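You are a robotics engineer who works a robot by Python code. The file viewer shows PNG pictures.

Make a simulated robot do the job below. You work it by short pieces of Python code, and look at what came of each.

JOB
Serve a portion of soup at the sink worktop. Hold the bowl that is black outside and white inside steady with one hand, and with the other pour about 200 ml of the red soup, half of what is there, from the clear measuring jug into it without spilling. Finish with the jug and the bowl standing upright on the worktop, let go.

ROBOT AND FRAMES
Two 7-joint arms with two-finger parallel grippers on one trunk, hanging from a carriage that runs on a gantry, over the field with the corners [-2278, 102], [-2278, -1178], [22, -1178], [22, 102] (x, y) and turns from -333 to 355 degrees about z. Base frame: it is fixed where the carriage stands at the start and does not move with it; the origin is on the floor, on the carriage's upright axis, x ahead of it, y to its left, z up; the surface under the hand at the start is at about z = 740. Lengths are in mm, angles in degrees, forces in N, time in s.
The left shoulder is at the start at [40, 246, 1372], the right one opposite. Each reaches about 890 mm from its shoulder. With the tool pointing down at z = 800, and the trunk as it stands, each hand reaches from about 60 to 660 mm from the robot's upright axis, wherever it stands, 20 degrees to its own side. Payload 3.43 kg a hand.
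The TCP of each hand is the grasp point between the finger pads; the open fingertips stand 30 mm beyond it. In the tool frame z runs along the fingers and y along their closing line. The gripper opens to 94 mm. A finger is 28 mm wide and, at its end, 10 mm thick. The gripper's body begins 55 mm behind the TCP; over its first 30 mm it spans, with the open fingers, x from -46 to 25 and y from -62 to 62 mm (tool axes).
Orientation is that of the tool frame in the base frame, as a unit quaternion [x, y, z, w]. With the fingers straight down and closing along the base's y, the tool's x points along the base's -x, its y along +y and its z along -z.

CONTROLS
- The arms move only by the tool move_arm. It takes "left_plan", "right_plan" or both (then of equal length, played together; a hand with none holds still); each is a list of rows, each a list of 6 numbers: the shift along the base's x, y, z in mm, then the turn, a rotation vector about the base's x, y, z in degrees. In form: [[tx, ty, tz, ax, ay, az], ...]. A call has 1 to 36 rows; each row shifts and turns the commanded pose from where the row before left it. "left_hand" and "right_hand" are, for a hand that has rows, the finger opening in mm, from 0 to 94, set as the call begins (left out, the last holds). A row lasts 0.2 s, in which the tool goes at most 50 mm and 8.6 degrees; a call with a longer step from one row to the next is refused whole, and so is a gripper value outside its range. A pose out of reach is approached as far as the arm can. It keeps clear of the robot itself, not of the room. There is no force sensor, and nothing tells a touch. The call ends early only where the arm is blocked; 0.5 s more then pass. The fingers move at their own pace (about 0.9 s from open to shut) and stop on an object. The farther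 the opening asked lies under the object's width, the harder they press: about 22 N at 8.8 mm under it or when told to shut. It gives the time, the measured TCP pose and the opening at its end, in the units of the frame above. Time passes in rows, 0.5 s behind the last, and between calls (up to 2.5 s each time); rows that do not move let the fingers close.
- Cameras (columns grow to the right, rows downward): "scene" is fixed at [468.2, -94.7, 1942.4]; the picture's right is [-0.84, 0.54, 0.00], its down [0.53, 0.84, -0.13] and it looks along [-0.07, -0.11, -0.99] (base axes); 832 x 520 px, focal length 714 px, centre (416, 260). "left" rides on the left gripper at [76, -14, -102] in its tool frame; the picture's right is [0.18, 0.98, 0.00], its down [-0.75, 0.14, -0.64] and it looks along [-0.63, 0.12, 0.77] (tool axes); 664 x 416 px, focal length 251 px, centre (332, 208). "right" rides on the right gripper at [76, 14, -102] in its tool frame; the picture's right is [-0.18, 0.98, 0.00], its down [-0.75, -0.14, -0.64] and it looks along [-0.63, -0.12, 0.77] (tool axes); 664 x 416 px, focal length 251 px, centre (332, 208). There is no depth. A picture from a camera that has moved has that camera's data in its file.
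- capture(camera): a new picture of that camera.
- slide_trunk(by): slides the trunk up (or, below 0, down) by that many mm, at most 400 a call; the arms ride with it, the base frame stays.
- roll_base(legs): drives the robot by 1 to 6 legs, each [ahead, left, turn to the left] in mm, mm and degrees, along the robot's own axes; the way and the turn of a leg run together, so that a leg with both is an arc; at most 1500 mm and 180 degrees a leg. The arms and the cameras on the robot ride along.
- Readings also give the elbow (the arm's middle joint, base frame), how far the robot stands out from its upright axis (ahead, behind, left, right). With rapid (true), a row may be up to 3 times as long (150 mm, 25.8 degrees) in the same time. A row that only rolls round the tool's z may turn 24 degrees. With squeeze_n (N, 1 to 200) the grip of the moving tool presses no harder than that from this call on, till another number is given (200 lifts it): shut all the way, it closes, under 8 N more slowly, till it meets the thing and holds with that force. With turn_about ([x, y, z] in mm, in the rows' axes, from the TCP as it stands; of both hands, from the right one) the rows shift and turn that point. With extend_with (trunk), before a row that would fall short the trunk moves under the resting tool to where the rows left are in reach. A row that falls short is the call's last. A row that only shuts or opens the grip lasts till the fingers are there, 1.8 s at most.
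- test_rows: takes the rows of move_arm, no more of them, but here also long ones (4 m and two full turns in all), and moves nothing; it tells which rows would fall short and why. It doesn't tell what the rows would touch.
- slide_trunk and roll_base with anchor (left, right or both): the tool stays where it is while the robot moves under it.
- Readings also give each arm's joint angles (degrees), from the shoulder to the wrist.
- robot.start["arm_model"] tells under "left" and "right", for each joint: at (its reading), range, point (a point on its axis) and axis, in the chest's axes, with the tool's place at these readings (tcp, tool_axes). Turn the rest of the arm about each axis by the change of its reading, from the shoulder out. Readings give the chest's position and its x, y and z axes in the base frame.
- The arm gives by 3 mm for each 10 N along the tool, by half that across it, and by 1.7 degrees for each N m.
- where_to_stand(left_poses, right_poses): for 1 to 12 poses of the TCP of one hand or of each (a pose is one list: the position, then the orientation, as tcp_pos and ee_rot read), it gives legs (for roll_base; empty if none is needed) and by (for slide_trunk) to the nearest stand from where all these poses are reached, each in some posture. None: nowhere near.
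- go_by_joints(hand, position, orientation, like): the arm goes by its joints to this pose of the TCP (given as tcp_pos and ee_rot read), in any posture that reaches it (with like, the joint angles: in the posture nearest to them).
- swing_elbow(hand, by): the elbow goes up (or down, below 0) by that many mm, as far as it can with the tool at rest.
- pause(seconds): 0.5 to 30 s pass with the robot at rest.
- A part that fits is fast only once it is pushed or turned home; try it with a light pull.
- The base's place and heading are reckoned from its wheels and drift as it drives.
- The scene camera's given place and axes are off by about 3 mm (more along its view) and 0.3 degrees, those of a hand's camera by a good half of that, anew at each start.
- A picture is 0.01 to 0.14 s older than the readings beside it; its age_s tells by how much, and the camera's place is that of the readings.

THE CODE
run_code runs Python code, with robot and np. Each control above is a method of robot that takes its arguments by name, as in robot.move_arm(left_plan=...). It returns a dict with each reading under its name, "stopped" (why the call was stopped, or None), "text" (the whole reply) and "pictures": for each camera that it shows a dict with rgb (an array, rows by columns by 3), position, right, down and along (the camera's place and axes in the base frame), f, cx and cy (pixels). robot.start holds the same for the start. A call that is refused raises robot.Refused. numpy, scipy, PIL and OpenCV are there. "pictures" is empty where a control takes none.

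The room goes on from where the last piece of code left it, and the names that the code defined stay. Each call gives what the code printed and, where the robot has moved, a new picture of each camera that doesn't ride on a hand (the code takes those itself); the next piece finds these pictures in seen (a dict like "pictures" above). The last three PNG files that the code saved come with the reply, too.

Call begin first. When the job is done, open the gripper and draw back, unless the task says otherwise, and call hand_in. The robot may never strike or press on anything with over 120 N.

Request:
begin()

```text
The code runs in /workdir/runs/start0.
time_s: 0.0
left_tcp_pos: [320.1, -19.3, 1318.8]
left_ee_rot: [-0.001, 1.0, 0.0, 0.0]
left_opening: 93.8
left_joint angles: [151.6, 8.1, -111.8, 117.1, -47.2, 48.4, -153.9]
left_elbow: [209.9, 267.1, 1666.0]
right_tcp_pos: [399.9, -423.0, 1284.8]
right_ee_rot: [-0.001, 1.0, 0.0, 0.0]
right_opening: 94.3
right_joint angles: [-13.4, 127.4, 20.1, 112.5, -77.2, 34.3, 127.6]
right_elbow: [117.2, -509.4, 1573.2]
trunk travel left (down, up): [-525.0, 256.0]
robot x, y, heading: [0.0, 4.5, -0.0]
stands out: [455.0, 94.0, 341.0, 593.0]
chest position: [-0.0, 0.0, 1372.7]
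chest axes: [[1.0, 0.0, 0.0], [0.0, 1.0, 0.0], [0.0, 0.0, 1.0]]
at 0 s; pictures: scene
```

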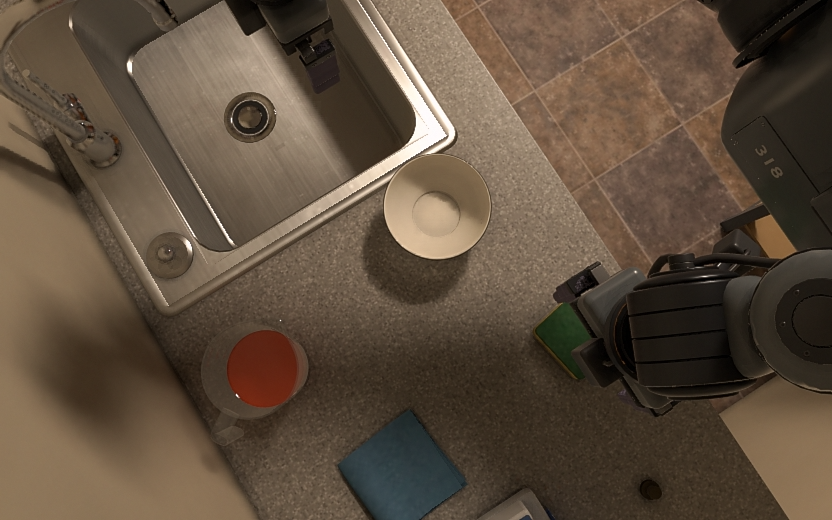

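```python
import json
from PIL import Image
print(robot.start.keys())
print({k:v for k,v in robot.start.items() if k not in('pictures','text')})
def save(p,name,scale=1):
    im=Image.fromarray(p['rgb'])
    if scale!=1: im=im.resize((int(im.width*scale),int(im.height*scale)),Image.LANCZOS)
    im.save(name)
L=robot.capture(camera='left'); R=robot.capture(camera='right')
print(L['text'])
save(L['pictures']['left'],'l.png',1.5); save(R['pictures']['right'],'r.png',1.5)
S=robot.start['pictures']['scene']
save(S,'s.png',2)
print({k:v for k,v in S.items() if k!='rgb'})
```

```text
dict_keys(['stopped', 'text', 'time_s', 'left_tcp_pos', 'left_ee_rot', 'left_opening', 'left_joint angles', 'left_elbow', 'right_tcp_pos', 'right_ee_rot', 'right_opening', 'right_joint angles', 'right_elbow', 'trunk travel left (down, up)', 'robot x, y, heading', 'stands out', 'chest position', 'chest axes', 'pictures', 'arm_model'])
{'stopped': None, 'time_s': 0.0, 'left_tcp_pos': [320.1, -19.3, 1318.8], 'left_ee_rot': [-0.001, 1.0, 0.0, 0.0], 'left_opening': 93.8, 'left_joint angles': [151.6, 8.1, -111.8, 117.1, -47.2, 48.4, -153.9], 'left_elbow': [209.9, 267.1, 1666.0], 'right_tcp_pos': [399.9, -423.0, 1284.8], 'right_ee_rot': [-0.001, 1.0, 0.0, 0.0], 'right_opening': 94.3, 'right_joint angles': [-13.4, 127.4, 20.1, 112.5, -77.2, 34.3, 127.6], 'right_elbow': [117.2, -509.4, 1573.2], 'trunk travel left (down, up)': [-525.0, 256.0], 'robot x, y, heading': [0.0, 4.5, -0.0], 'stands out': [455.0, 94.0, 341.0, 593.0], 'chest position': [-0.0, 0.0, 1372.7], 'chest axes': [[1.0, 0.0, 0.0], [0.0, 1.0, 0.0], [0.0, 0.0, 1.0]], 'arm_model': {'left': {'at': [151.64, 8.13, -111.83, 117.06, -47.25, 48.41, -153.87], 'range': [[-66.0, 170.0], [-23.0, 147.0], [-147.0, 147.0], [2.0, 144.0], [-84.0, 84.0], [-115.0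, 115.0], [-172.0, 172.0]], 'point': [[40.0, 173.2, 0.0], [40.0, 246.2, 0.0], [87.8, 260.6, 88.6], [211.5, 265.4, 293.3], [267.8, 6.4, 189.1], [320.3, -19.3, 137.2], [320.3, -19.3, 82.2]], 'axis': [[0.0, -1.0, 0.0], [-0.88, 0.0, 0.475], [-0.4702, -0.1415, -0.8711], [0.7919, 0.3681, -0.4872], [-0.596, 0.2921, -0.748], [0.4399, 0.898, 0.0002], [-0.0001, -0.0001, 1.0]], 'slides': [False, False, False, False, False, False, False], 'tcp': [320.3, -19.3, -52.8], 'tool_axes': [[-1.0, -0.0005, -0.0001], [-0.0005, 1.0, 0.0001], [0.0001, 0.0001, -1.0]]}, 'right': {'at': [-13.43, 127.41, 20.06, 112.49, -77.21, 34.33, 127.62], 'range': [[-66.0, 170.0], [-23.0, 147.0], [-147.0, 147.0], [2.0, 144.0], [-84.0, 84.0], [-115.0, 115.0], [-172.0, 172.0]], 'point': [[40.0, -173.2, 0.0], [40.0, -246.2, 0.0], [54.3, -326.9, 60.1], [118.4, -508.8, 201.7], [374.3, -388.8, 167.6], [401.2, -423.7, 103.0], [401.2, -423.7, 48.0]], 'axis': [[0.0, -1.0, 0.0], [-0.9726, 0.0, 0.2323], [0.1411, -0.7943, 0.5909], [-0.1602, 0.5707, 0.8054], [0.5041, -0.6542, 0.5638], [0.7921, 0.6104, 0.0001], [0.0, 0.0001, -1.0]], 'slides': [False, False, False, False, False, False, False], 'tcp': [401.2, -423.6, -87.0], 'tool_axes': [[-1.0, 0.0001, 0.0], [0.0001, 1.0, 0.0001], [0.0, 0.0001, -1.0]]}}}
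taken
{'position': array([ 468.2,  -94.7, 1942.4]), 'right': array([-0.8439,  0.5364,  0.    ]), 'down': array([ 0.5318,  0.8366, -0.1315]), 'along': array([-0.0706, -0.111 , -0.9913]), 'f': 714.3, 'cx': 416.0, 'cy': 260.0, 'age_s': 0.014}
at 0 s; pictures: l.png, r.png, s.png
```

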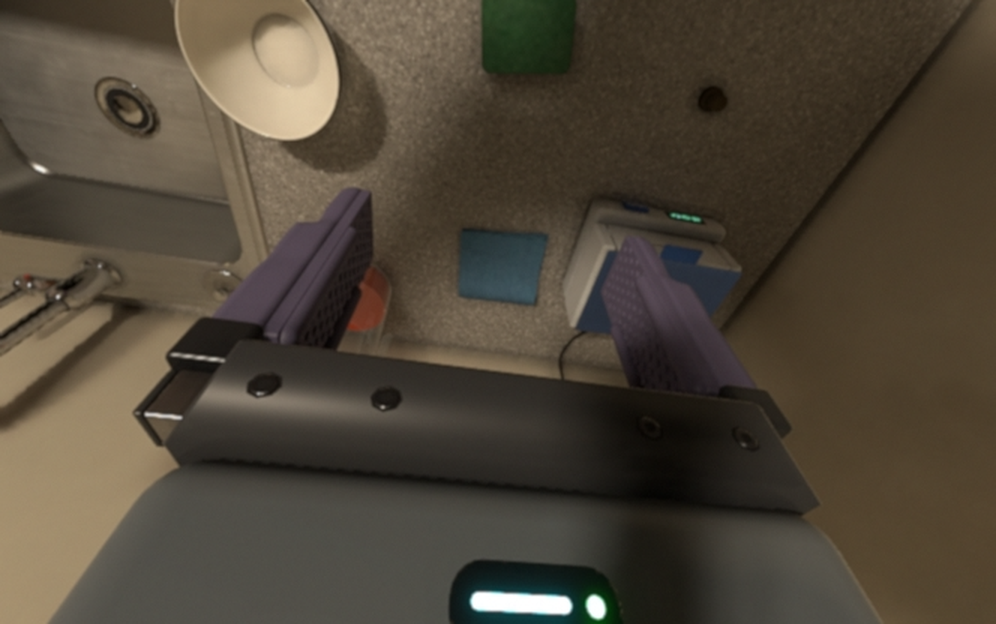

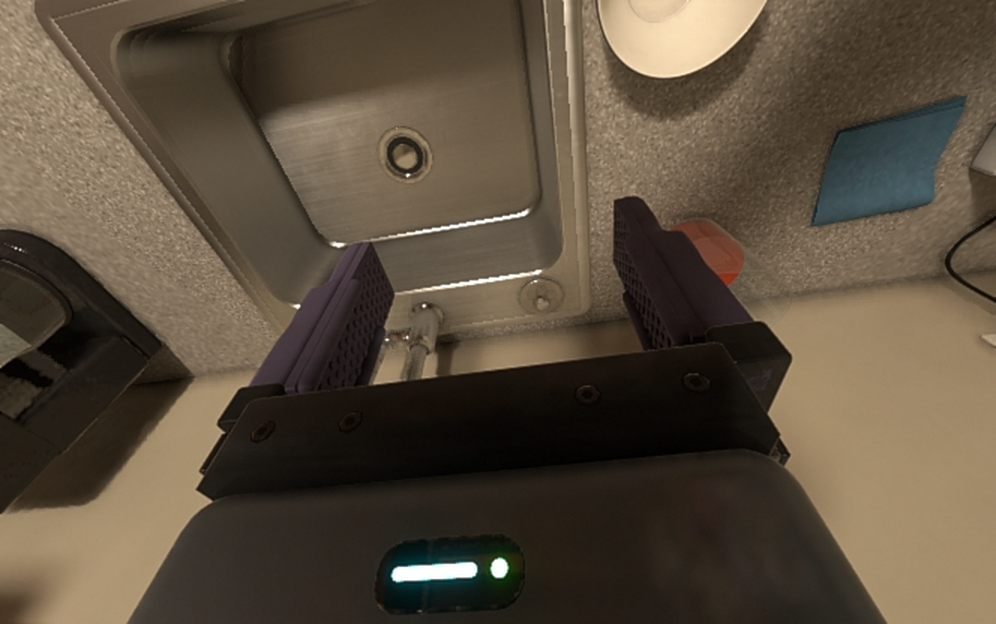

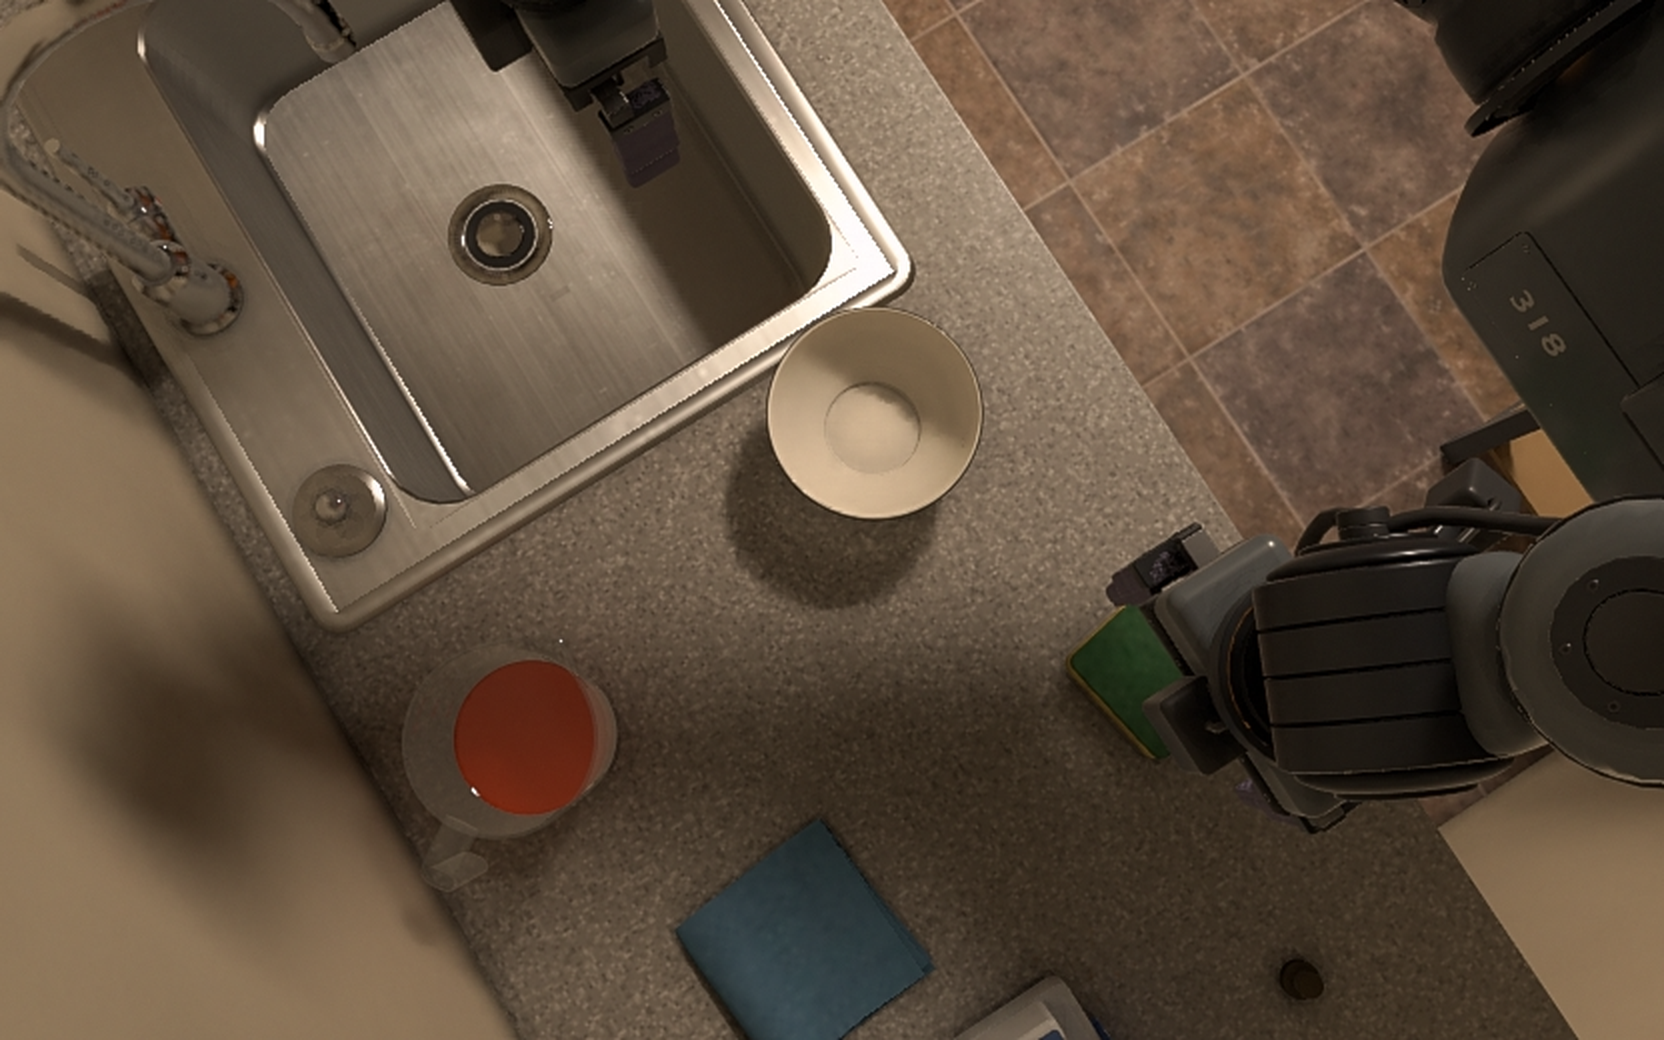

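```python
from scipy.spatial.transform import Rotation as Rot
import cv2
def ray(p,u,v):
    d=np.array(p['along'])+np.array(p['right'])*(u-p['cx'])/p['f']+np.array(p['down'])*(v-p['cy'])/p['f']
    return np.array(p['position'],float),d/np.linalg.norm(d)
def atz(p,u,v,z):
    o,d=ray(p,u,v); return o+d*(z-o[2])/d[2]
def proj(p,X):
    X=np.asarray(X,float)-p['position']
    z=X@np.array(p['along'])
    return np.stack([p['cx']+p['f']*(X@np.array(p['right']))/z,p['cy']+p['f']*(X@np.array(p['down']))/z],-1)
def tri(*obs):
    A=np.zeros((3,3));b=np.zeros(3);rs=[]
    for p,u,v in obs:
        o,d=ray(p,u,v);M=np.eye(3)-np.outer(d,d);A+=M;b+=M@o;rs.append((o,M))
    X=np.linalg.solve(A,b)
    return X.round(1),[round(float(np.linalg.norm(M@(X-o))),1) for o,M in rs]
np.set_printoptions(suppress=True,precision=2)
PL=L['pictures']['left'];PR=R['pictures']['right']
print('cloth c1',tri((S,820/2,822/2),(PL,460/1.5,229/1.5),(PR,838/1.5,131/1.5)))
print('cloth c2',tri((S,678/2,931/2),(PL,459/1.5,296/1.5),(PR,812/1.5,225/1.5)))
print('cloth c3',tri((S,931/2,968/2),(PL,547/1.5,234/1.5),(PR,965/1.5,97/1.5)))
print('drain',tri((S,500/2,235/2),(PL,127/1.5,106/1.5),(PR,405/1.5,154/1.5)))
print('stopper',tri((S,333/2,505/2),(PR,542/1.5,302/1.5)))
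print('bowl bottom',tri((S,872/2,427/2),(PL,281/1.5,49/1.5)))
print('cork',tri((S,1301/2,980/2),(PL,712/1.5,98/1.5)))
def crop(p,box,name,scale=4,gain=1):
    im=Image.fromarray(np.clip(p['rgb']*float(gain),0,255).astype(np.uint8)).crop(box); im=im.resize((int(im.width*scale),int(im.height*scale)),Image.BICUBIC); im.save(name)
crop(S,(170,290,350,470),'a.png',6,1.6)
```

```text
cloth c1 (array([517.1, -36.2, 907.9]), [3.8, 4.0, 0.2])
cloth c2 (array([642.5, -24.5, 908.1]), [2.1, 1.9, 0.4])
cloth c3 (array([505.2,  94. , 902.7]), [1.5, 3.0, 1.7])
drain (array([ 491.1, -599.3,  736.3]), [2.0, 3.6, 2.0])
stopper (array([ 691.6, -408.6,  931.5]), [0.3, 0.3])
bowl bottom (array([ 331.7, -253.6,  924. ]), [4.2, 4.2])
cork (array([288.7, 245.4, 892.2]), [0.4, 0.4])
at 0 s; pictures: a.png
```

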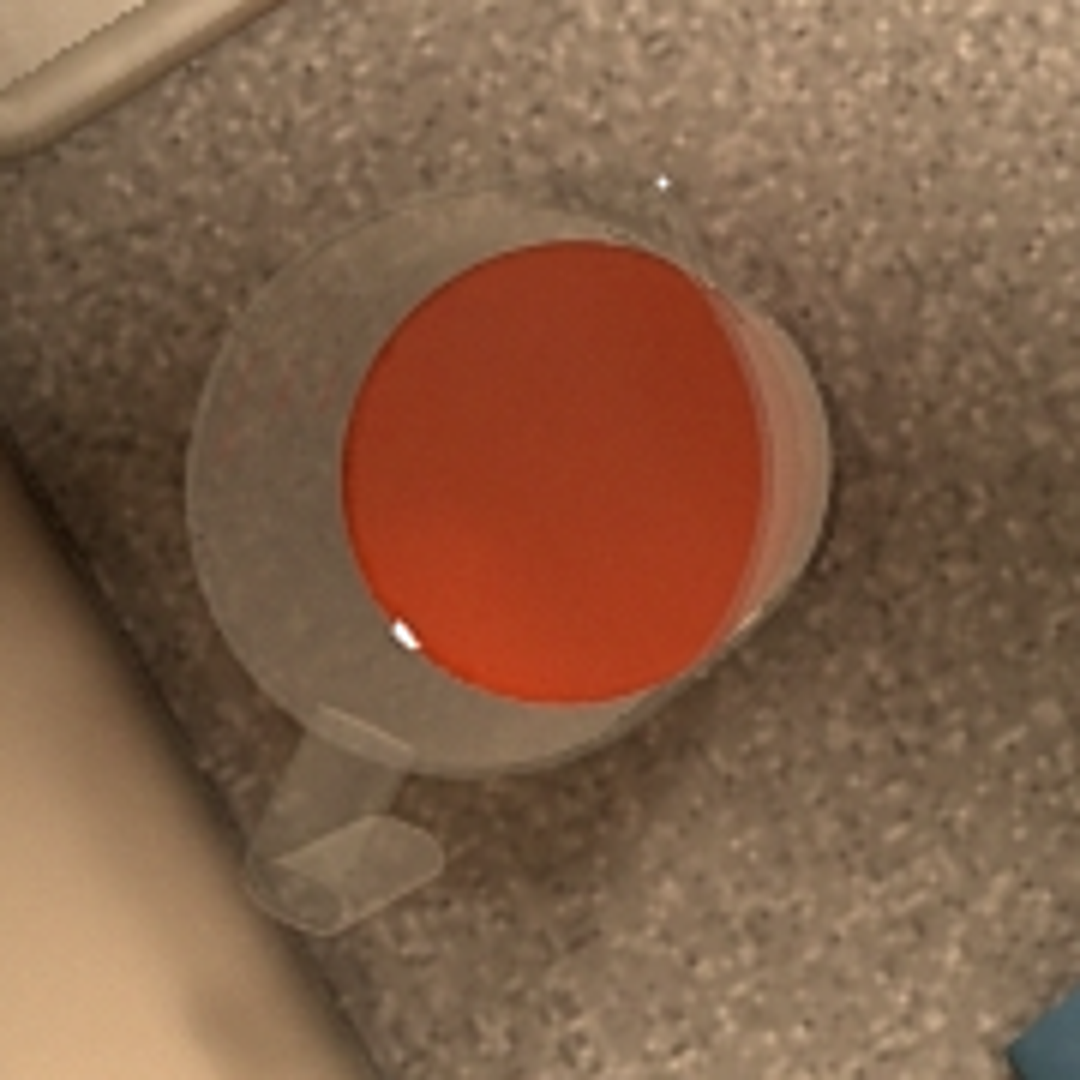

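```python
for n,(u,v,z) in dict(wall1=(160,345,900),wall2=(258,518,900),edge1=(442,0,900),edge2=(620,272,900),edge3=(785,518,900),sinkc1=(170,315,900),sinkc2=(457,135,900),
   bowlrim=(437.5,206.5,980),jugrim=(250,370.5,1030),soup=(266,368.5,950),handle=(221,440,1030),handleb=(238,432,940),sponge=(535,332,925),sponge2=(578,379,925),tapbase=(102,148,910),dev=(527,490,950)).items():
    print(n,atz(S,u,v,z))
print('tap base',tri((S,102,148),(PR,427/1.5,316/1.5),(PL,100/1.5,275/1.5)))
for n,(u,v) in dict(a=(595,203),b=(725,225),c=(740,268),d=(570,320),e=(724,330),f=(975,0),g=(560,365)).items():
    print(n,atz(PL,u/1.5,v/1.5,900),atz(PL,u/1.5,v/1.5,950))
print(robot.test_rows(right_plan=[[0,100,-100,0,0,0]])['text'])
```

```text
wall1 [ 773.72 -305.56  900.  ]
wall2 [777.42 -21.92 900.  ]
edge1 [ 142.38 -532.23  900.  ]
edge2 [150.63 -35.68 900.  ]
edge3 [152.64 375.2  900.  ]
sinkc1 [ 739.86 -335.48  900.  ]
sinkc2 [ 239.86 -338.66  900.  ]
bowlrim [ 335.   -249.16  980.  ]
jugrim [ 655.6  -190.52 1030.  ]
soup [ 652.1  -189.46  950.  ]
handle [ 729.86 -136.22 1030.  ]
handleb [ 730.57 -137.05  940.  ]
sponge [308.6  -31.21 925.  ]
sponge2 [294.09  55.95 925.  ]
tapbase [ 698.98 -603.06  910.  ]
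dev [438.91 137.39 950.  ]
tap base (array([ 696.8, -597.7,  919.4]), [0.7, 0.7, 0.2])
a [442.69 147.68 900.  ] [423.54 130.29 950.  ]
b [439.76 353.22 900.  ] [420.89 316.11 950.  ]
c [505.69 421.16 900.  ] [480.49 377.54 950.  ]
d [666.16 180.83 900.  ] [625.57 160.26 950.  ]
e [636.91 473.32 900.  ] [599.12 424.69 950.  ]
f [151.56 467.33 900.  ] [160.33 419.28 950.  ]
g [787.33 198.01 900.  ] [735.11 175.79 950.  ]
every row is in reach
at 0 s; pictures: scene
```

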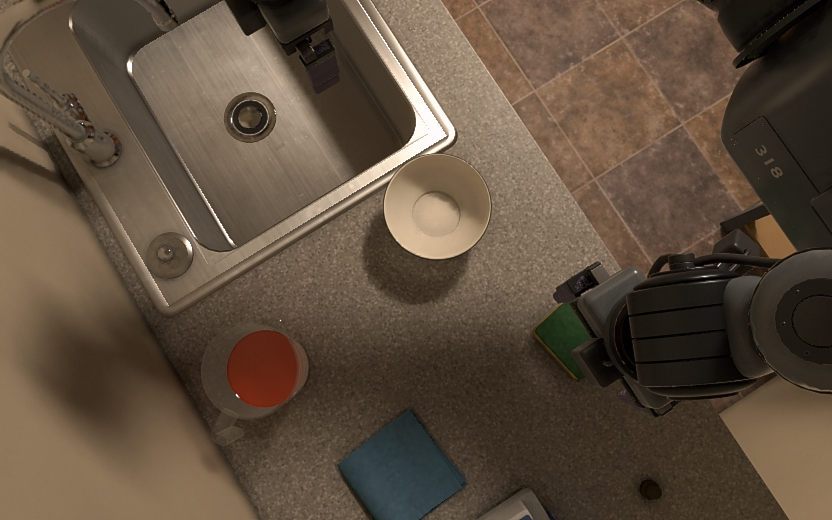

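```python
state=dict(robot.start)
def upd(r):
    global state
    for k,v in r.items():
        if k not in('pictures','text'): state[k]=v
    return r
def pose(h): return np.array(state[h+'_tcp_pos'],float),Rot.from_quat(state[h+'_ee_rot'])
def frame(z,x):
    z=np.array(z,float);z/=np.linalg.norm(z);x=np.array(x,float);x=x-z*(x@z);x/=np.linalg.norm(x)
    return Rot.from_matrix(np.c_[x,np.cross(z,x),z])
DOWN=frame([0,0,-1],[-1,0,0])
def ori(yaw,pitch,roll=0):
    # fingers pitched from straight down toward heading yaw; roll about the fingers
    return Rot.from_euler('z',yaw,degrees=True)*Rot.from_euler('y',-pitch,degrees=True)*DOWN*Rot.from_euler('z',roll,degrees=True)
def rows_to(p0,R0,p1,R1,step=35,astep=6,n=None,smooth=True):
    d=np.array(p1,float)-p0; rv=(R1*R0.inv()).as_rotvec(degrees=True)
    k=1.35 if smooth else 1
    if n is None: n=int(max(1,np.ceil(k*np.linalg.norm(d)/step),np.ceil(k*np.linalg.norm(rv)/astep)))
    if smooth and n>=4:
        w=np.ones(n); m=max(1,n//4)
        ramp=(np.arange(m)+0.5)/m
        w[:m]=ramp;w[-m:]=ramp[::-1]; w/=w.sum()
    else: w=np.ones(n)/n
    return [list(map(float,np.r_[d*a,rv*a])) for a in w]
def brief(r,h=None):
    for hh in ([h] if h else ['left','right']):
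        print(hh,r[hh+'_tcp_pos'],r[hh+'_ee_rot'],'open',r[hh+'_opening'],'j',r[hh+'_joint angles'],'elb',r[hh+'_elbow'])
    print('t',r['time_s'],'stopped',r['stopped'],'chest',r.get('chest position'))
def play(h,rows,grip=None,**kw):
    for i in range(0,len(rows),36):
        a={h+'_plan':rows[i:i+36]}
        if grip is not None: a[h+'_hand']=grip
        r=upd(robot.move_arm(**a,**kw))
        if r['stopped']: print('STOP',r['text']);break
    return r
def go(h,p1=None,R1=None,grip=None,step=35,astep=6,n=None,quiet=False,**kw):
    p0,R0=pose(h)
    if p1 is None:p1=p0
    if R1 is None:R1=R0
    r=play(h,rows_to(p0,R0,p1,R1,step,astep,n),grip,**kw)
    if not quiet:brief(r,h)
    return r
def test(h,*poses):
    p0,R0=pose(h);rows=[]
    for p1,R1 in poses:
        rows+=rows_to(p0,R0,p1,R1,n=1);p0,R0=np.array(p1,float),R1
    print(robot.test_rows(**{h+'_plan':rows})['text'])
def cap(c):
    return robot.capture(camera=c)['pictures'][c]
test('right',([470,-330,1130],ori(30,30)))
```

```text
every row is in reach
at 0 s; pictures: scene
```

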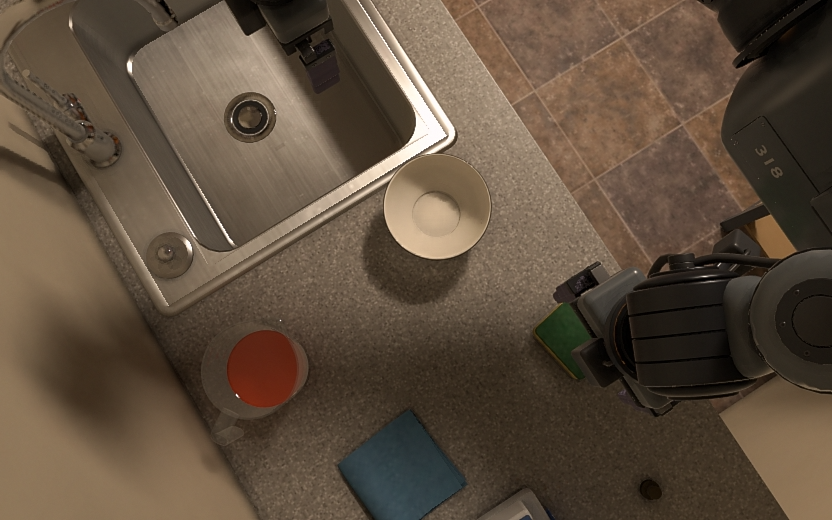

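```python
go('right',[480,-320,1120],ori(30,30))
P1=cap('right'); save(P1,'r.png',2)
```

```text
right [478.1, -320.2, 1120.4] [-0.25, 0.934, 0.066, 0.249] open 94.3 j [-38.6, 116.5, 21.6, 122.6, -34.3, -2.8, 109.0] elb [162.5, -543.0, 1481.5]
t 2.4 stopped None chest [-0.0, 0.0, 1372.4]
at 2 s; pictures: scene, r.png
```

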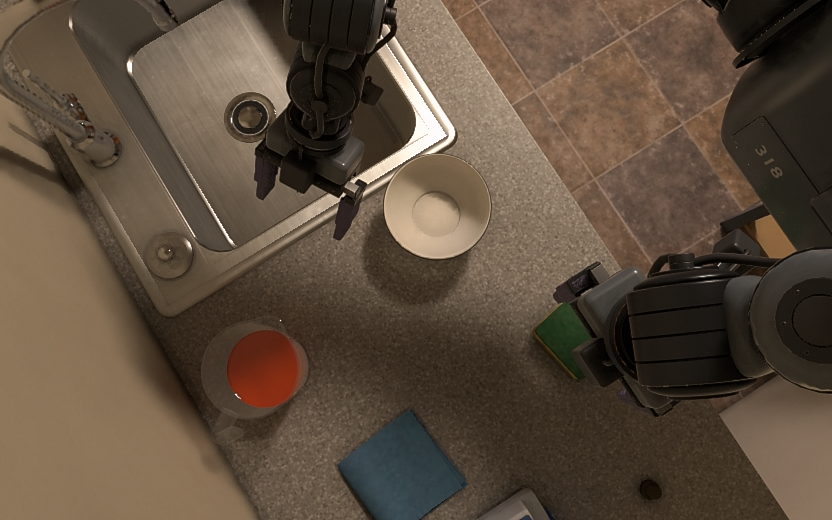

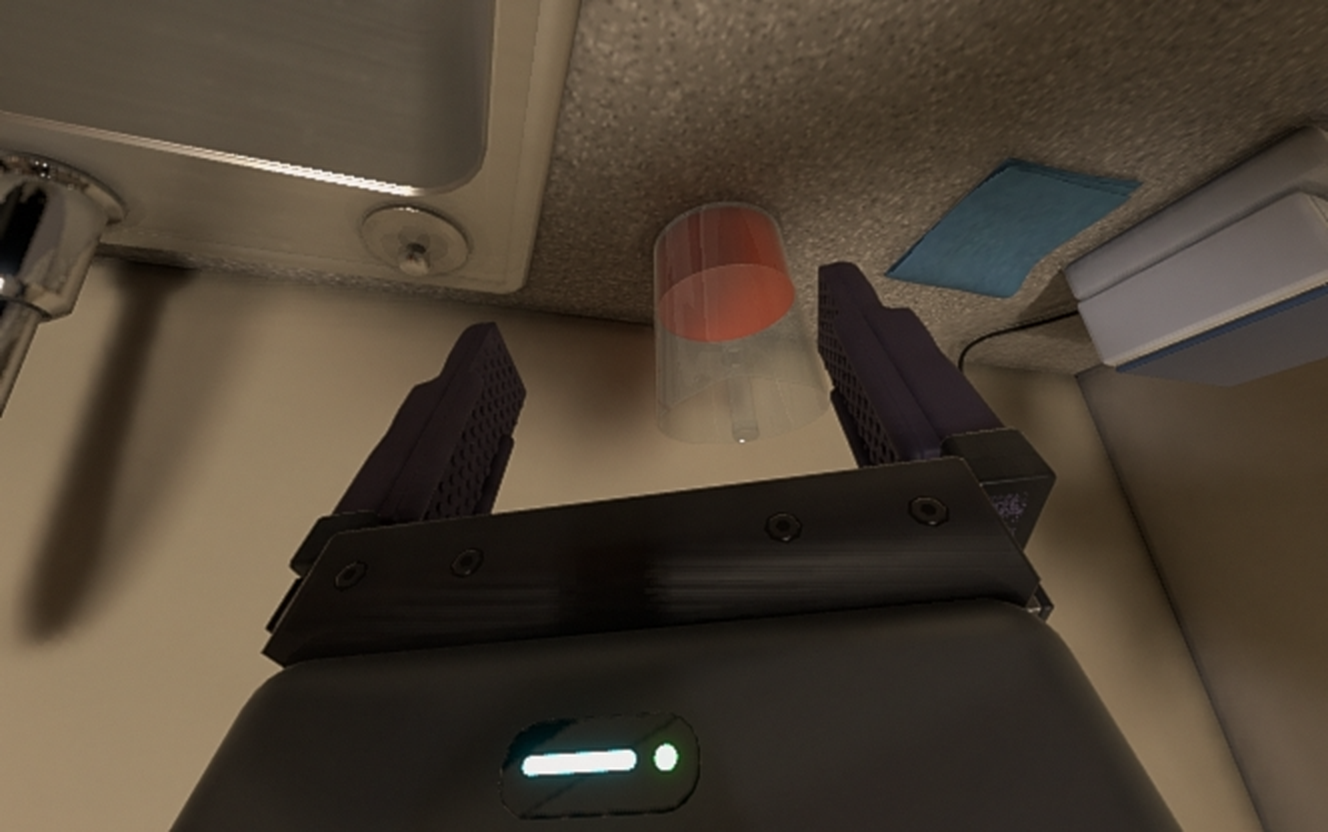

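```python
crop(P1,(300,85,440,235),'a.png',6,1.3)
test('left',([520,-20,1200],ori(-50,30)),([590,-70,1080],ori(-50,35)))
print(robot.test_rows(right_plan=rows_to(*pose('right'),[380,-420,1200],ori(30,10),n=1))['text'])
```

```text
left hand would fall short: row 1, 2 (row 1: joint 3, 7 at its end (1 is at the shoulder); short by 108.0 mm and 27.0 degrees; another posture of the arm reaches the last pose; with extend_with the robot looks for a place from which the rows are in reach)
every row is in reach
at 2 s; pictures: scene, a.png
```

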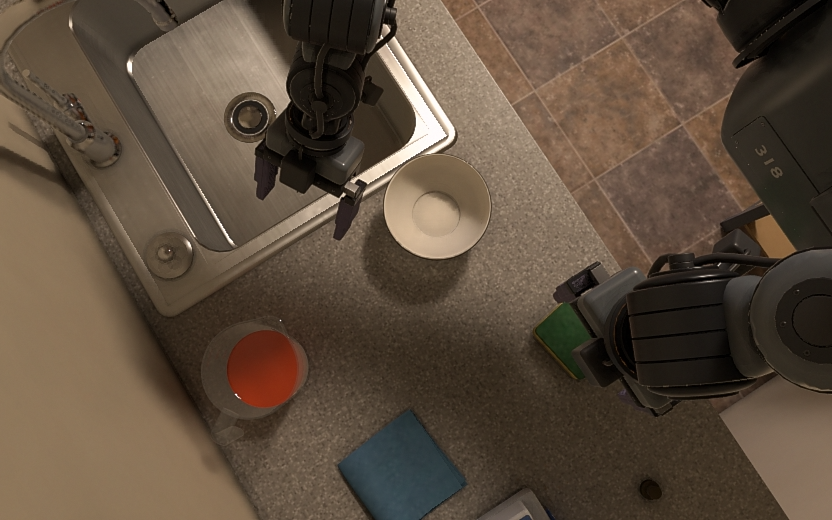

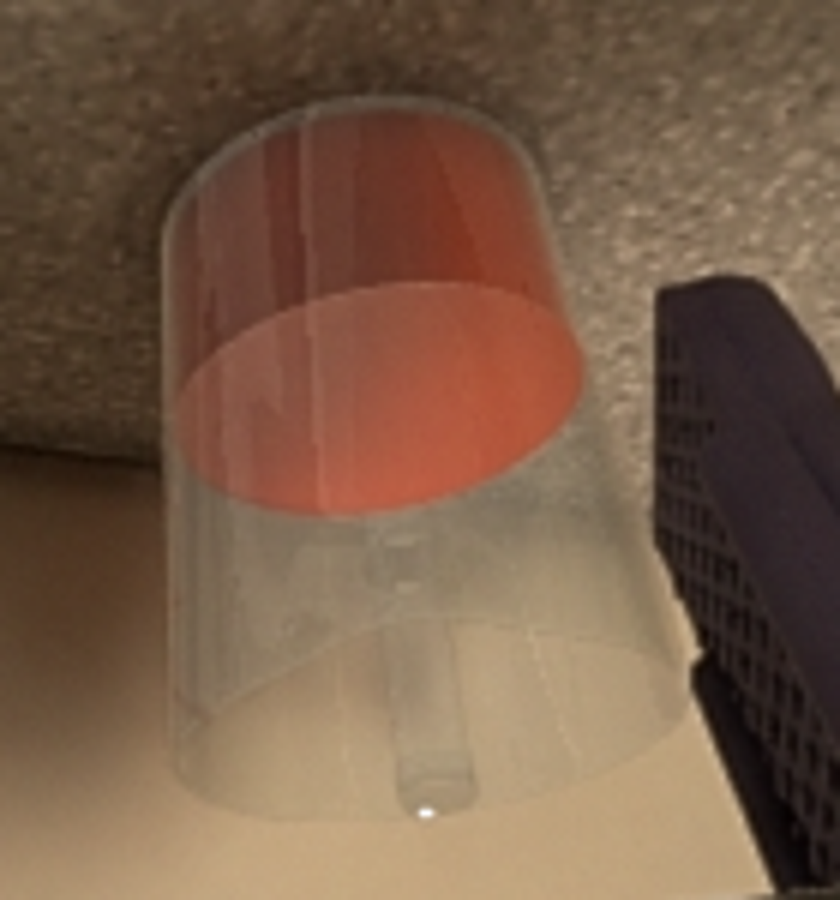

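```python
from scipy.optimize import least_squares
AM=robot.start['arm_model']
def fk(h,q,chest=None,full=False):
    m=AM[h]; Rm=np.eye(3); t=np.zeros(3); pts=[]
    for i in range(7):
        a=np.array(m['axis'][i]);a/=np.linalg.norm(a);p=np.array(m['point'][i])
        pts.append(Rm@p+t)
        Ri=Rot.from_rotvec(a*np.radians(q[i]-m['at'][i])).as_matrix()
        t=t+Rm@(p-Ri@p); Rm=Rm@Ri
    if chest is None: chest=(np.array(state['chest position']),np.array(state['chest axes']).T)
    c,C=chest
    P=c+C@(Rm@np.array(m['tcp'])+t); O=C@Rm@np.array(m['tool_axes']).T
    if full: return P,O,np.array([c+C@x for x in pts])
    return P,O
def ik(h,P,Rr,q0,chest=None,w=0.02):
    rng=np.array(AM[h]['range']); mid=rng.mean(1); half=(rng[:,1]-rng[:,0])/2
    Rt=Rr.as_matrix()
    def res(q):
        p,O=fk(h,q,chest)
        return np.r_[p-P,Rot.from_matrix(O@Rt.T).as_rotvec(degrees=True)*3,w*50*((q-mid)/half)**3]
    s=least_squares(res,np.clip(q0,rng[:,0]+.5,rng[:,1]-.5),bounds=(rng[:,0],rng[:,1]),max_nfev=60)
    e=np.linalg.norm(res(s.x)[:6]); return s.x,e,np.minimum(s.x-rng[:,0],rng[:,1]-s.x).min()
def iks(h,P,Rr,chest=None,n=10,show=True):
    rng=np.array(AM[h]['range']);out=[];g=np.random.default_rng(0)
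    for i in range(n):
        q,e,m=ik(h,np.array(P,float),Rr,g.uniform(rng[:,0],rng[:,1]),chest)
        if e<1 and not any(np.abs(q-o[0]).max()<15 for o in out): out.append((q,m))
    out.sort(key=lambda o:-o[1])
    if show:
        for q,m in out: print(q.round(0),'margin',round(m),'elbow',fk(h,q,chest,True)[2][3].round(0))
    return out
for h in['left','right']: print(fk(h,state[h+'_joint angles'])[0],state[h+'_tcp_pos'])
import time;t=time.time()
iks('left',[590,-70,1080],ori(-50,35));print(time.time()-t)
iks('left',[480,0,1220],ori(-40,25));
```

```text
[ 320.26  -19.43 1320.14] [320.1, -19.3, 1318.8]
[ 478.8  -320.86 1120.62] [478.1, -320.2, 1120.4]
[  91.   14. -105.   84.  -42.   -9.  108.] margin 37 elbow [ 376.  298. 1370.]
[ 70.  14. -74.  80. -60. -25.  89.] margin 24 elbow [ 359.  301. 1268.]
[ 46.  -1. -31.  76. -76. -56.  63.] margin 8 elbow [ 303.  226. 1157.]
1.929288625717163
[ 116.   23. -104.  112.  -62.    1.  142.] margin 22 elbow [ 335.  348. 1508.]
at 2 s; pictures: none, as the robot has not moved
```

```python
go('right',[380,-430,1200],ori(30,10))
r=upd(robot.go_by_joints(hand='left',position=[450,0,1260],orientation=list(ori(-40,25).as_quat()),like=[116,23,-104,112,-62,1,142]));brief(r)
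test('left',([590,-70,1080],ori(-50,35)))
```

```text
right [381.4, -431.0, 1201.2] [-0.259, 0.962, 0.024, 0.087] open 94.3 j [-0.2, 110.9, 3.5, 123.1, -69.9, 18.0, 98.7] elb [72.9, -564.8, 1494.9]
t 4.2 stopped None chest [0.7, -0.2, 1370.1]
left [451.2, -0.7, 1261.0] [0.335, 0.917, -0.073, 0.204] open 93.8 j [120.8, 23.5, -99.8, 116.6, -65.0, 5.7, 147.1] elb [320.0, 355.5, 1531.7]
right [381.3, -431.0, 1200.9] [-0.258, 0.962, 0.024, 0.086] open 94.3 j [-0.4, 111.0, 3.5, 123.1, -69.9, 17.9, 98.8] elb [72.3, -561.7, 1496.1]
t 10.5 stopped None chest [0.7, -0.2, 1370.5]
every row is in reach
at 10 s; pictures: scene
```

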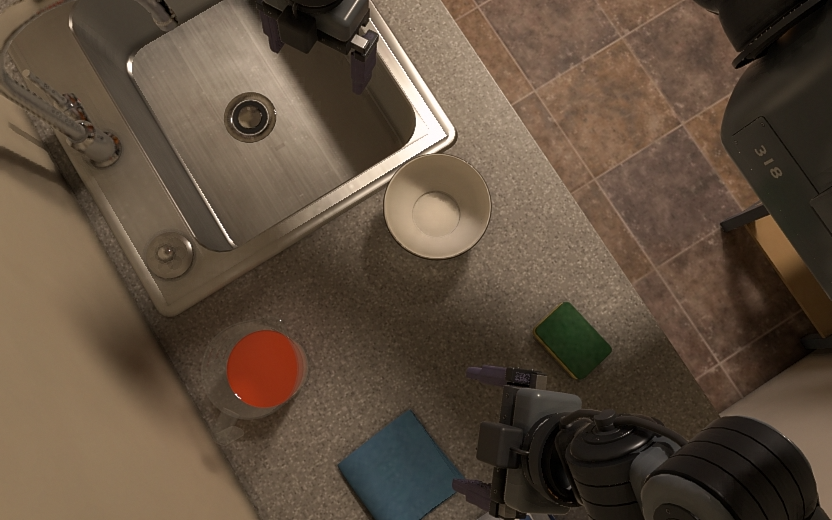

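```python
go('left',[610,-60,1050],ori(-55,40))
P2=cap('left'); save(P2,'l.png',2)
```

```text
left [610.2, -60.4, 1050.4] [0.432, 0.834, -0.159, 0.303] open 93.8 j [91.7, 14.7, -115.0, 80.7, -26.9, -3.3, 102.8] elb [374.7, 305.6, 1367.5]
t 13.0 stopped None chest [0.6, -0.2, 1370.3]
at 13 s; pictures: scene, l.png
```

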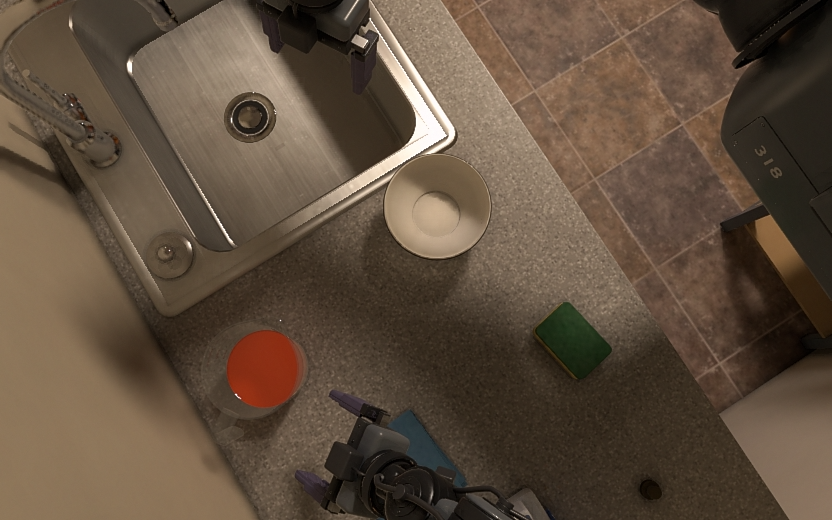

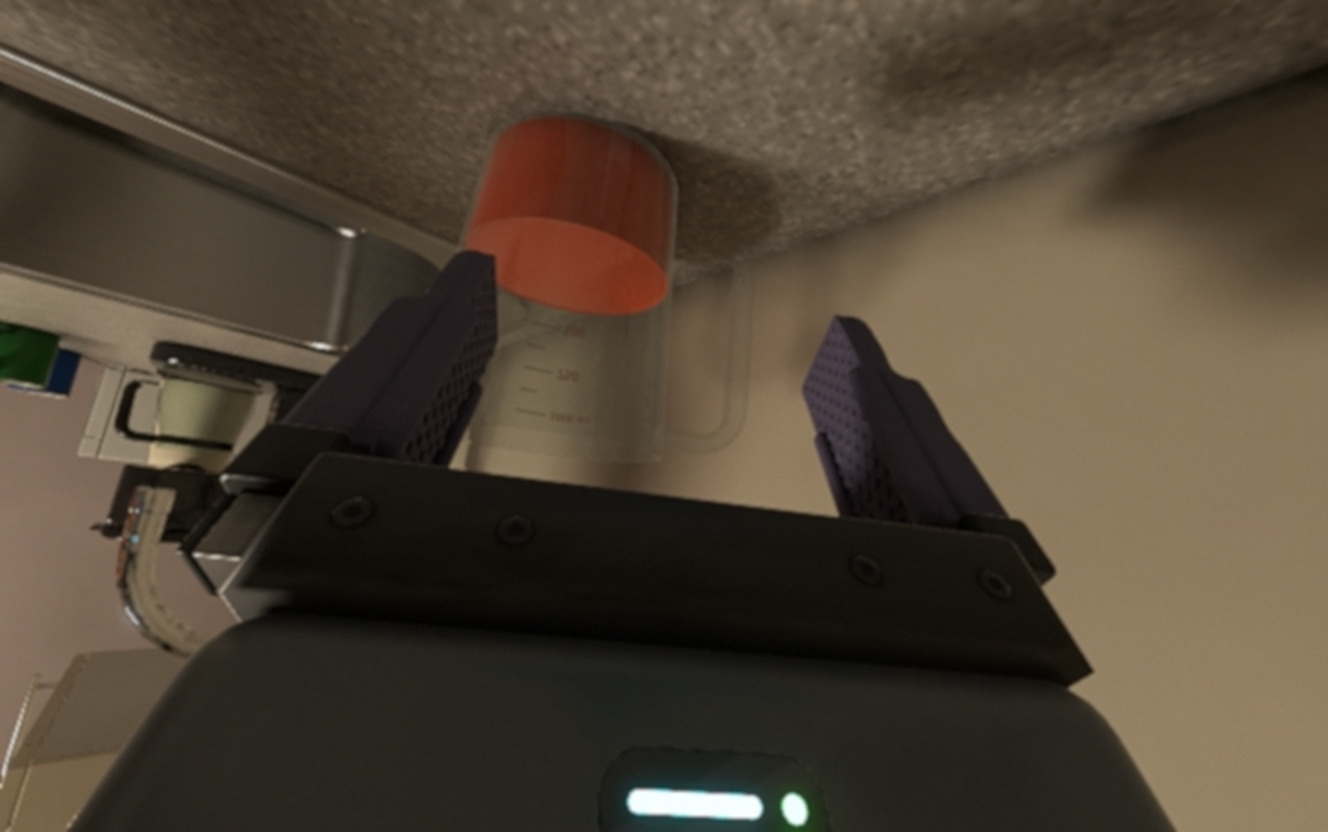

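```python
def rect(p,O,U,V,ur,vr,s=4,name='a.png',gain=1.0,grid=20,stretch=False):
    # plane O+u*U+v*V, v up
    O,U,V=map(lambda a:np.array(a,float),(O,U,V))
    us=np.arange(ur[0],ur[1],1/s);vs=np.arange(vr[1],vr[0],-1/s)
    X=O+us[None,:,None]*U+vs[:,None,None]*V
    uv=proj(p,X).astype(np.float32)
    im=cv2.remap(p['rgb'],uv[...,0]-0.5,uv[...,1]-0.5,cv2.INTER_CUBIC).astype(float)
    if stretch:
        lo,hi=stretch; im=(im-lo)/(hi-lo)*255
    im=np.clip(im*gain,0,255).astype(np.uint8).copy()
    if grid:
        for u in range(int(np.ceil(ur[0]/grid)*grid),int(ur[1]),grid):
            x=int((u-ur[0])*s);cv2.line(im,(x,0),(x,10),(0,255,255),1);cv2.putText(im,str(u),(x-12,24),0,0.4,(0,255,255),1)
            for v in range(int(np.ceil(vr[0]/grid)*grid),int(vr[1]),grid):
                cv2.circle(im,(x,int((vr[1]-v)*s)),1,(0,255,255),-1)
        for v in range(int(np.ceil(vr[0]/grid)*grid),int(vr[1]),grid):
            y=int((vr[1]-v)*s);cv2.line(im,(0,y),(10,y),(0,255,255),1);cv2.putText(im,str(v),(12,y+4),0,0.4,(0,255,255),1)
    if name: Image.fromarray(im).save(name)
    return im
def hd(a): return np.array([np.cos(np.radians(a)),np.sin(np.radians(a)),0.])
Z=np.array([0,0,1.])
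rect(P2,[654,-190,0],hd(35),Z,(-90,130),(870,1090),4.5,'a.png',stretch=(40,150))
print(P2['position'])
rect(S,[0,0,1050],[1,0,0],[0,1,0],(560,780),(-290,-90),4.5,'b.png',stretch=(40,140));
rect(P1,[654,-190,0],hd(-60),Z,(-110,110),(870,1090),4.5,'c.png',stretch=(40,170));
```

```text
[ 526.6   34.2 1078.3]
at 13 s; pictures: a.png, b.png, c.png
```

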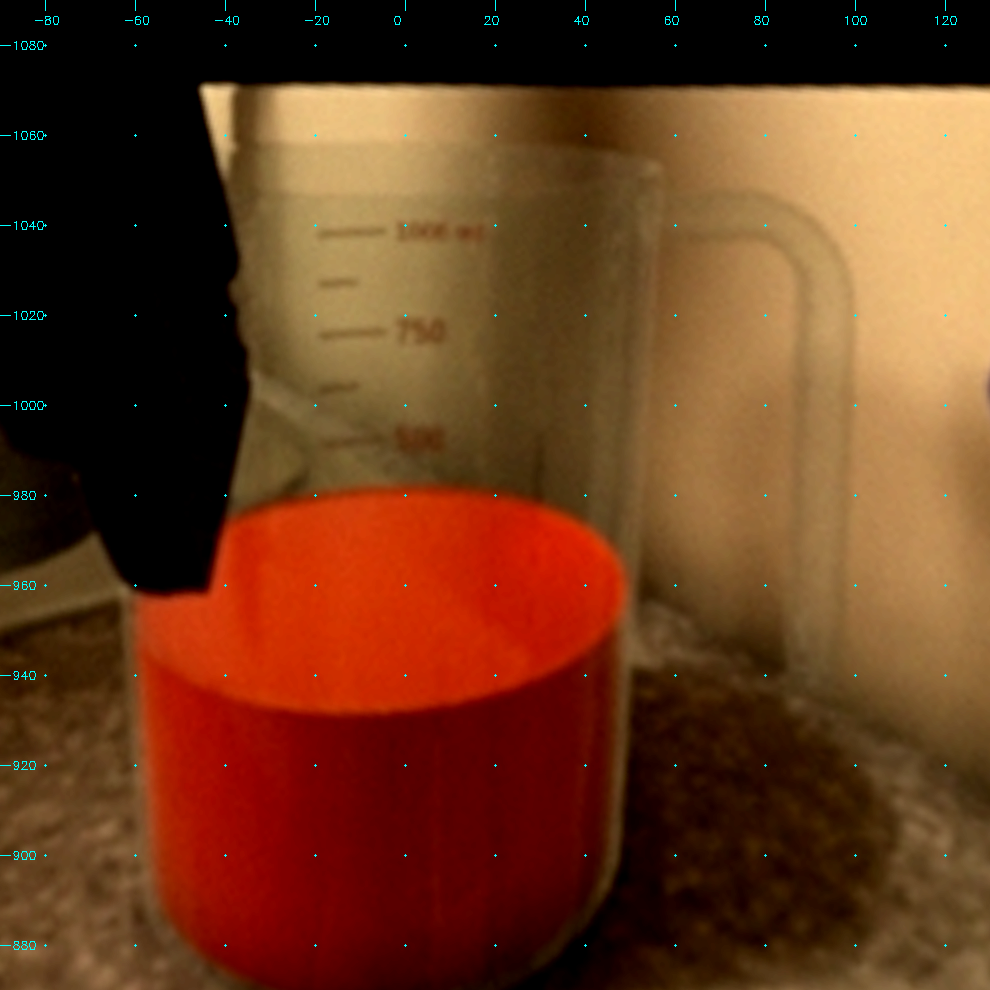

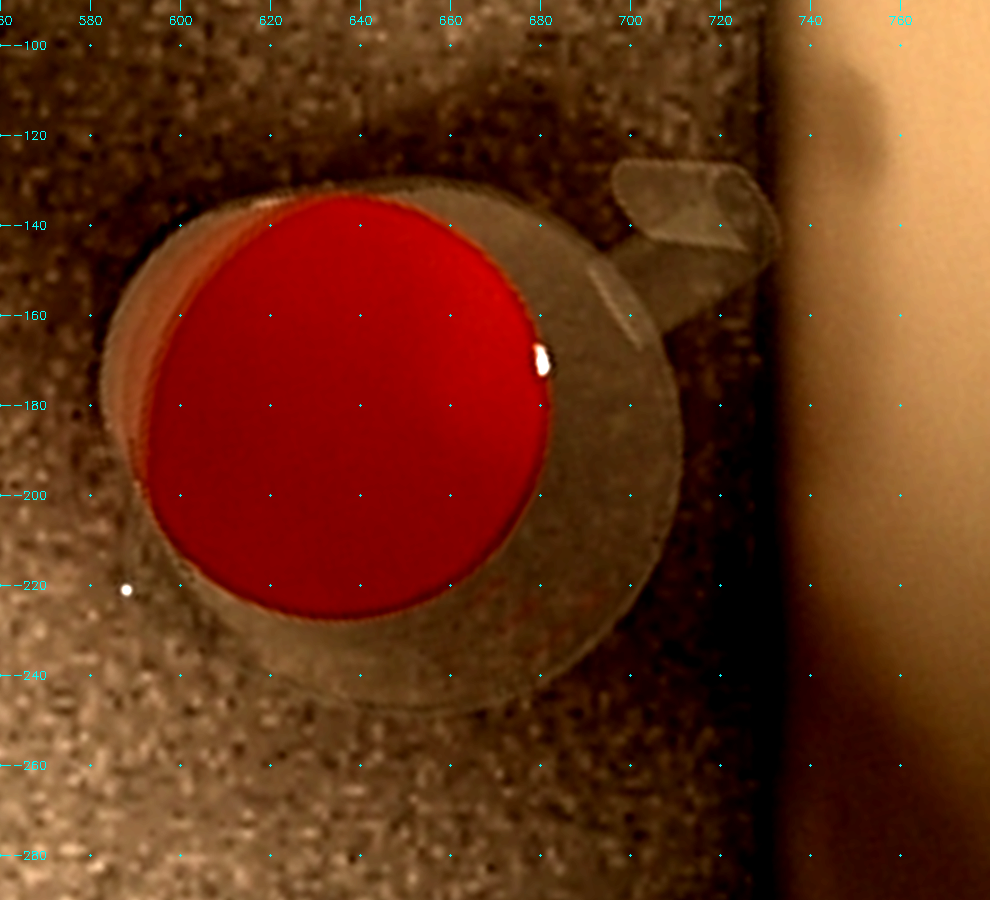

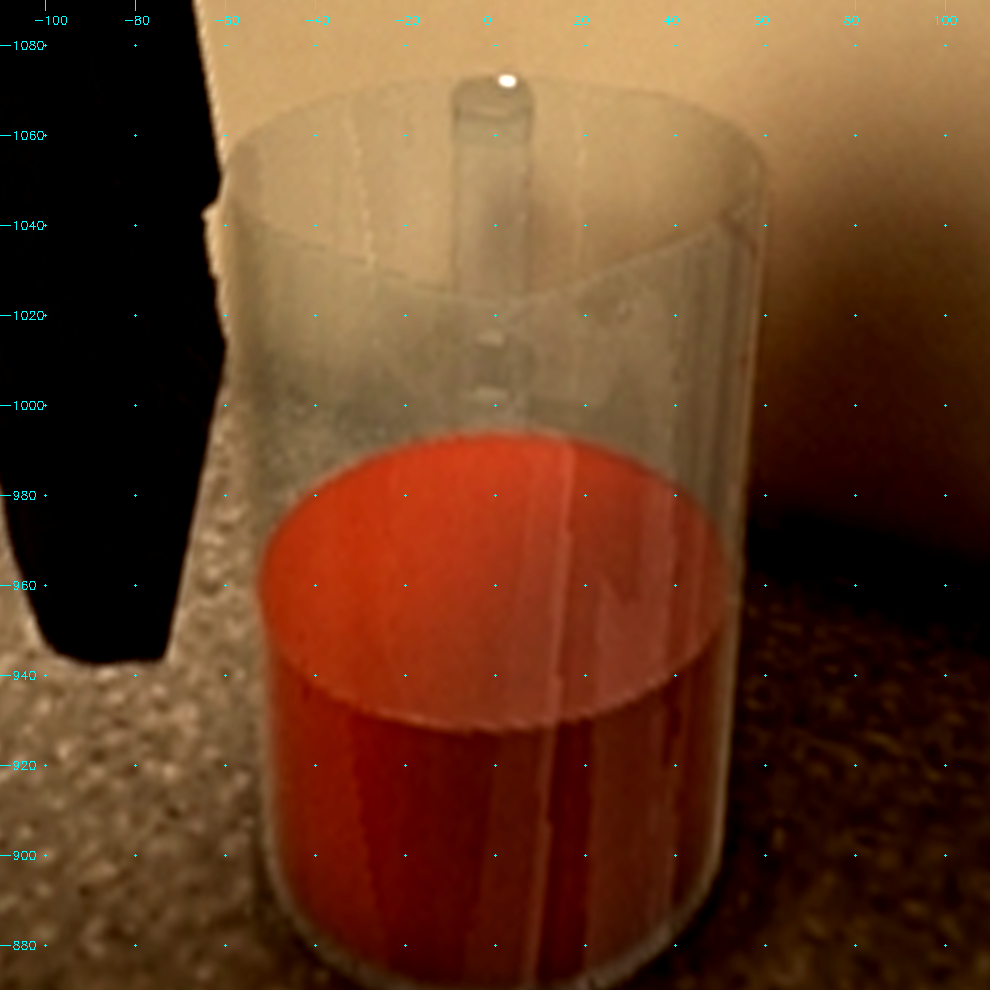

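```python
test('right',([335,-400,1030],ori(70,30)))
iks('right',[335,-400,1030],ori(70,30));
go('right',[335,-400,1030],ori(70,30))
P3=cap('right'); save(P3,'r.png',2)
rect(P3,[335,-249,0],hd(-20),Z,(-100,100),(860,1020),5,'a.png');
```

```text
every row is in reach
[ 23. 100. -52. 120. -40.  16.  44.] margin 24 elbow [  45. -584. 1409.]
[-11. 111. -30. 121. -22.  19.  50.] margin 23 elbow [  88. -568. 1470.]
right [336.8, -399.9, 1028.3] [-0.553, 0.792, 0.148, 0.213] open 94.3 j [12.7, 100.7, -43.8, 119.6, -37.1, 16.5, 45.1] elb [53.0, -582.7, 1418.6]
t 15.4 stopped None chest [-0.2, -0.8, 1372.8]
at 15 s; pictures: scene, r.png, a.png
```

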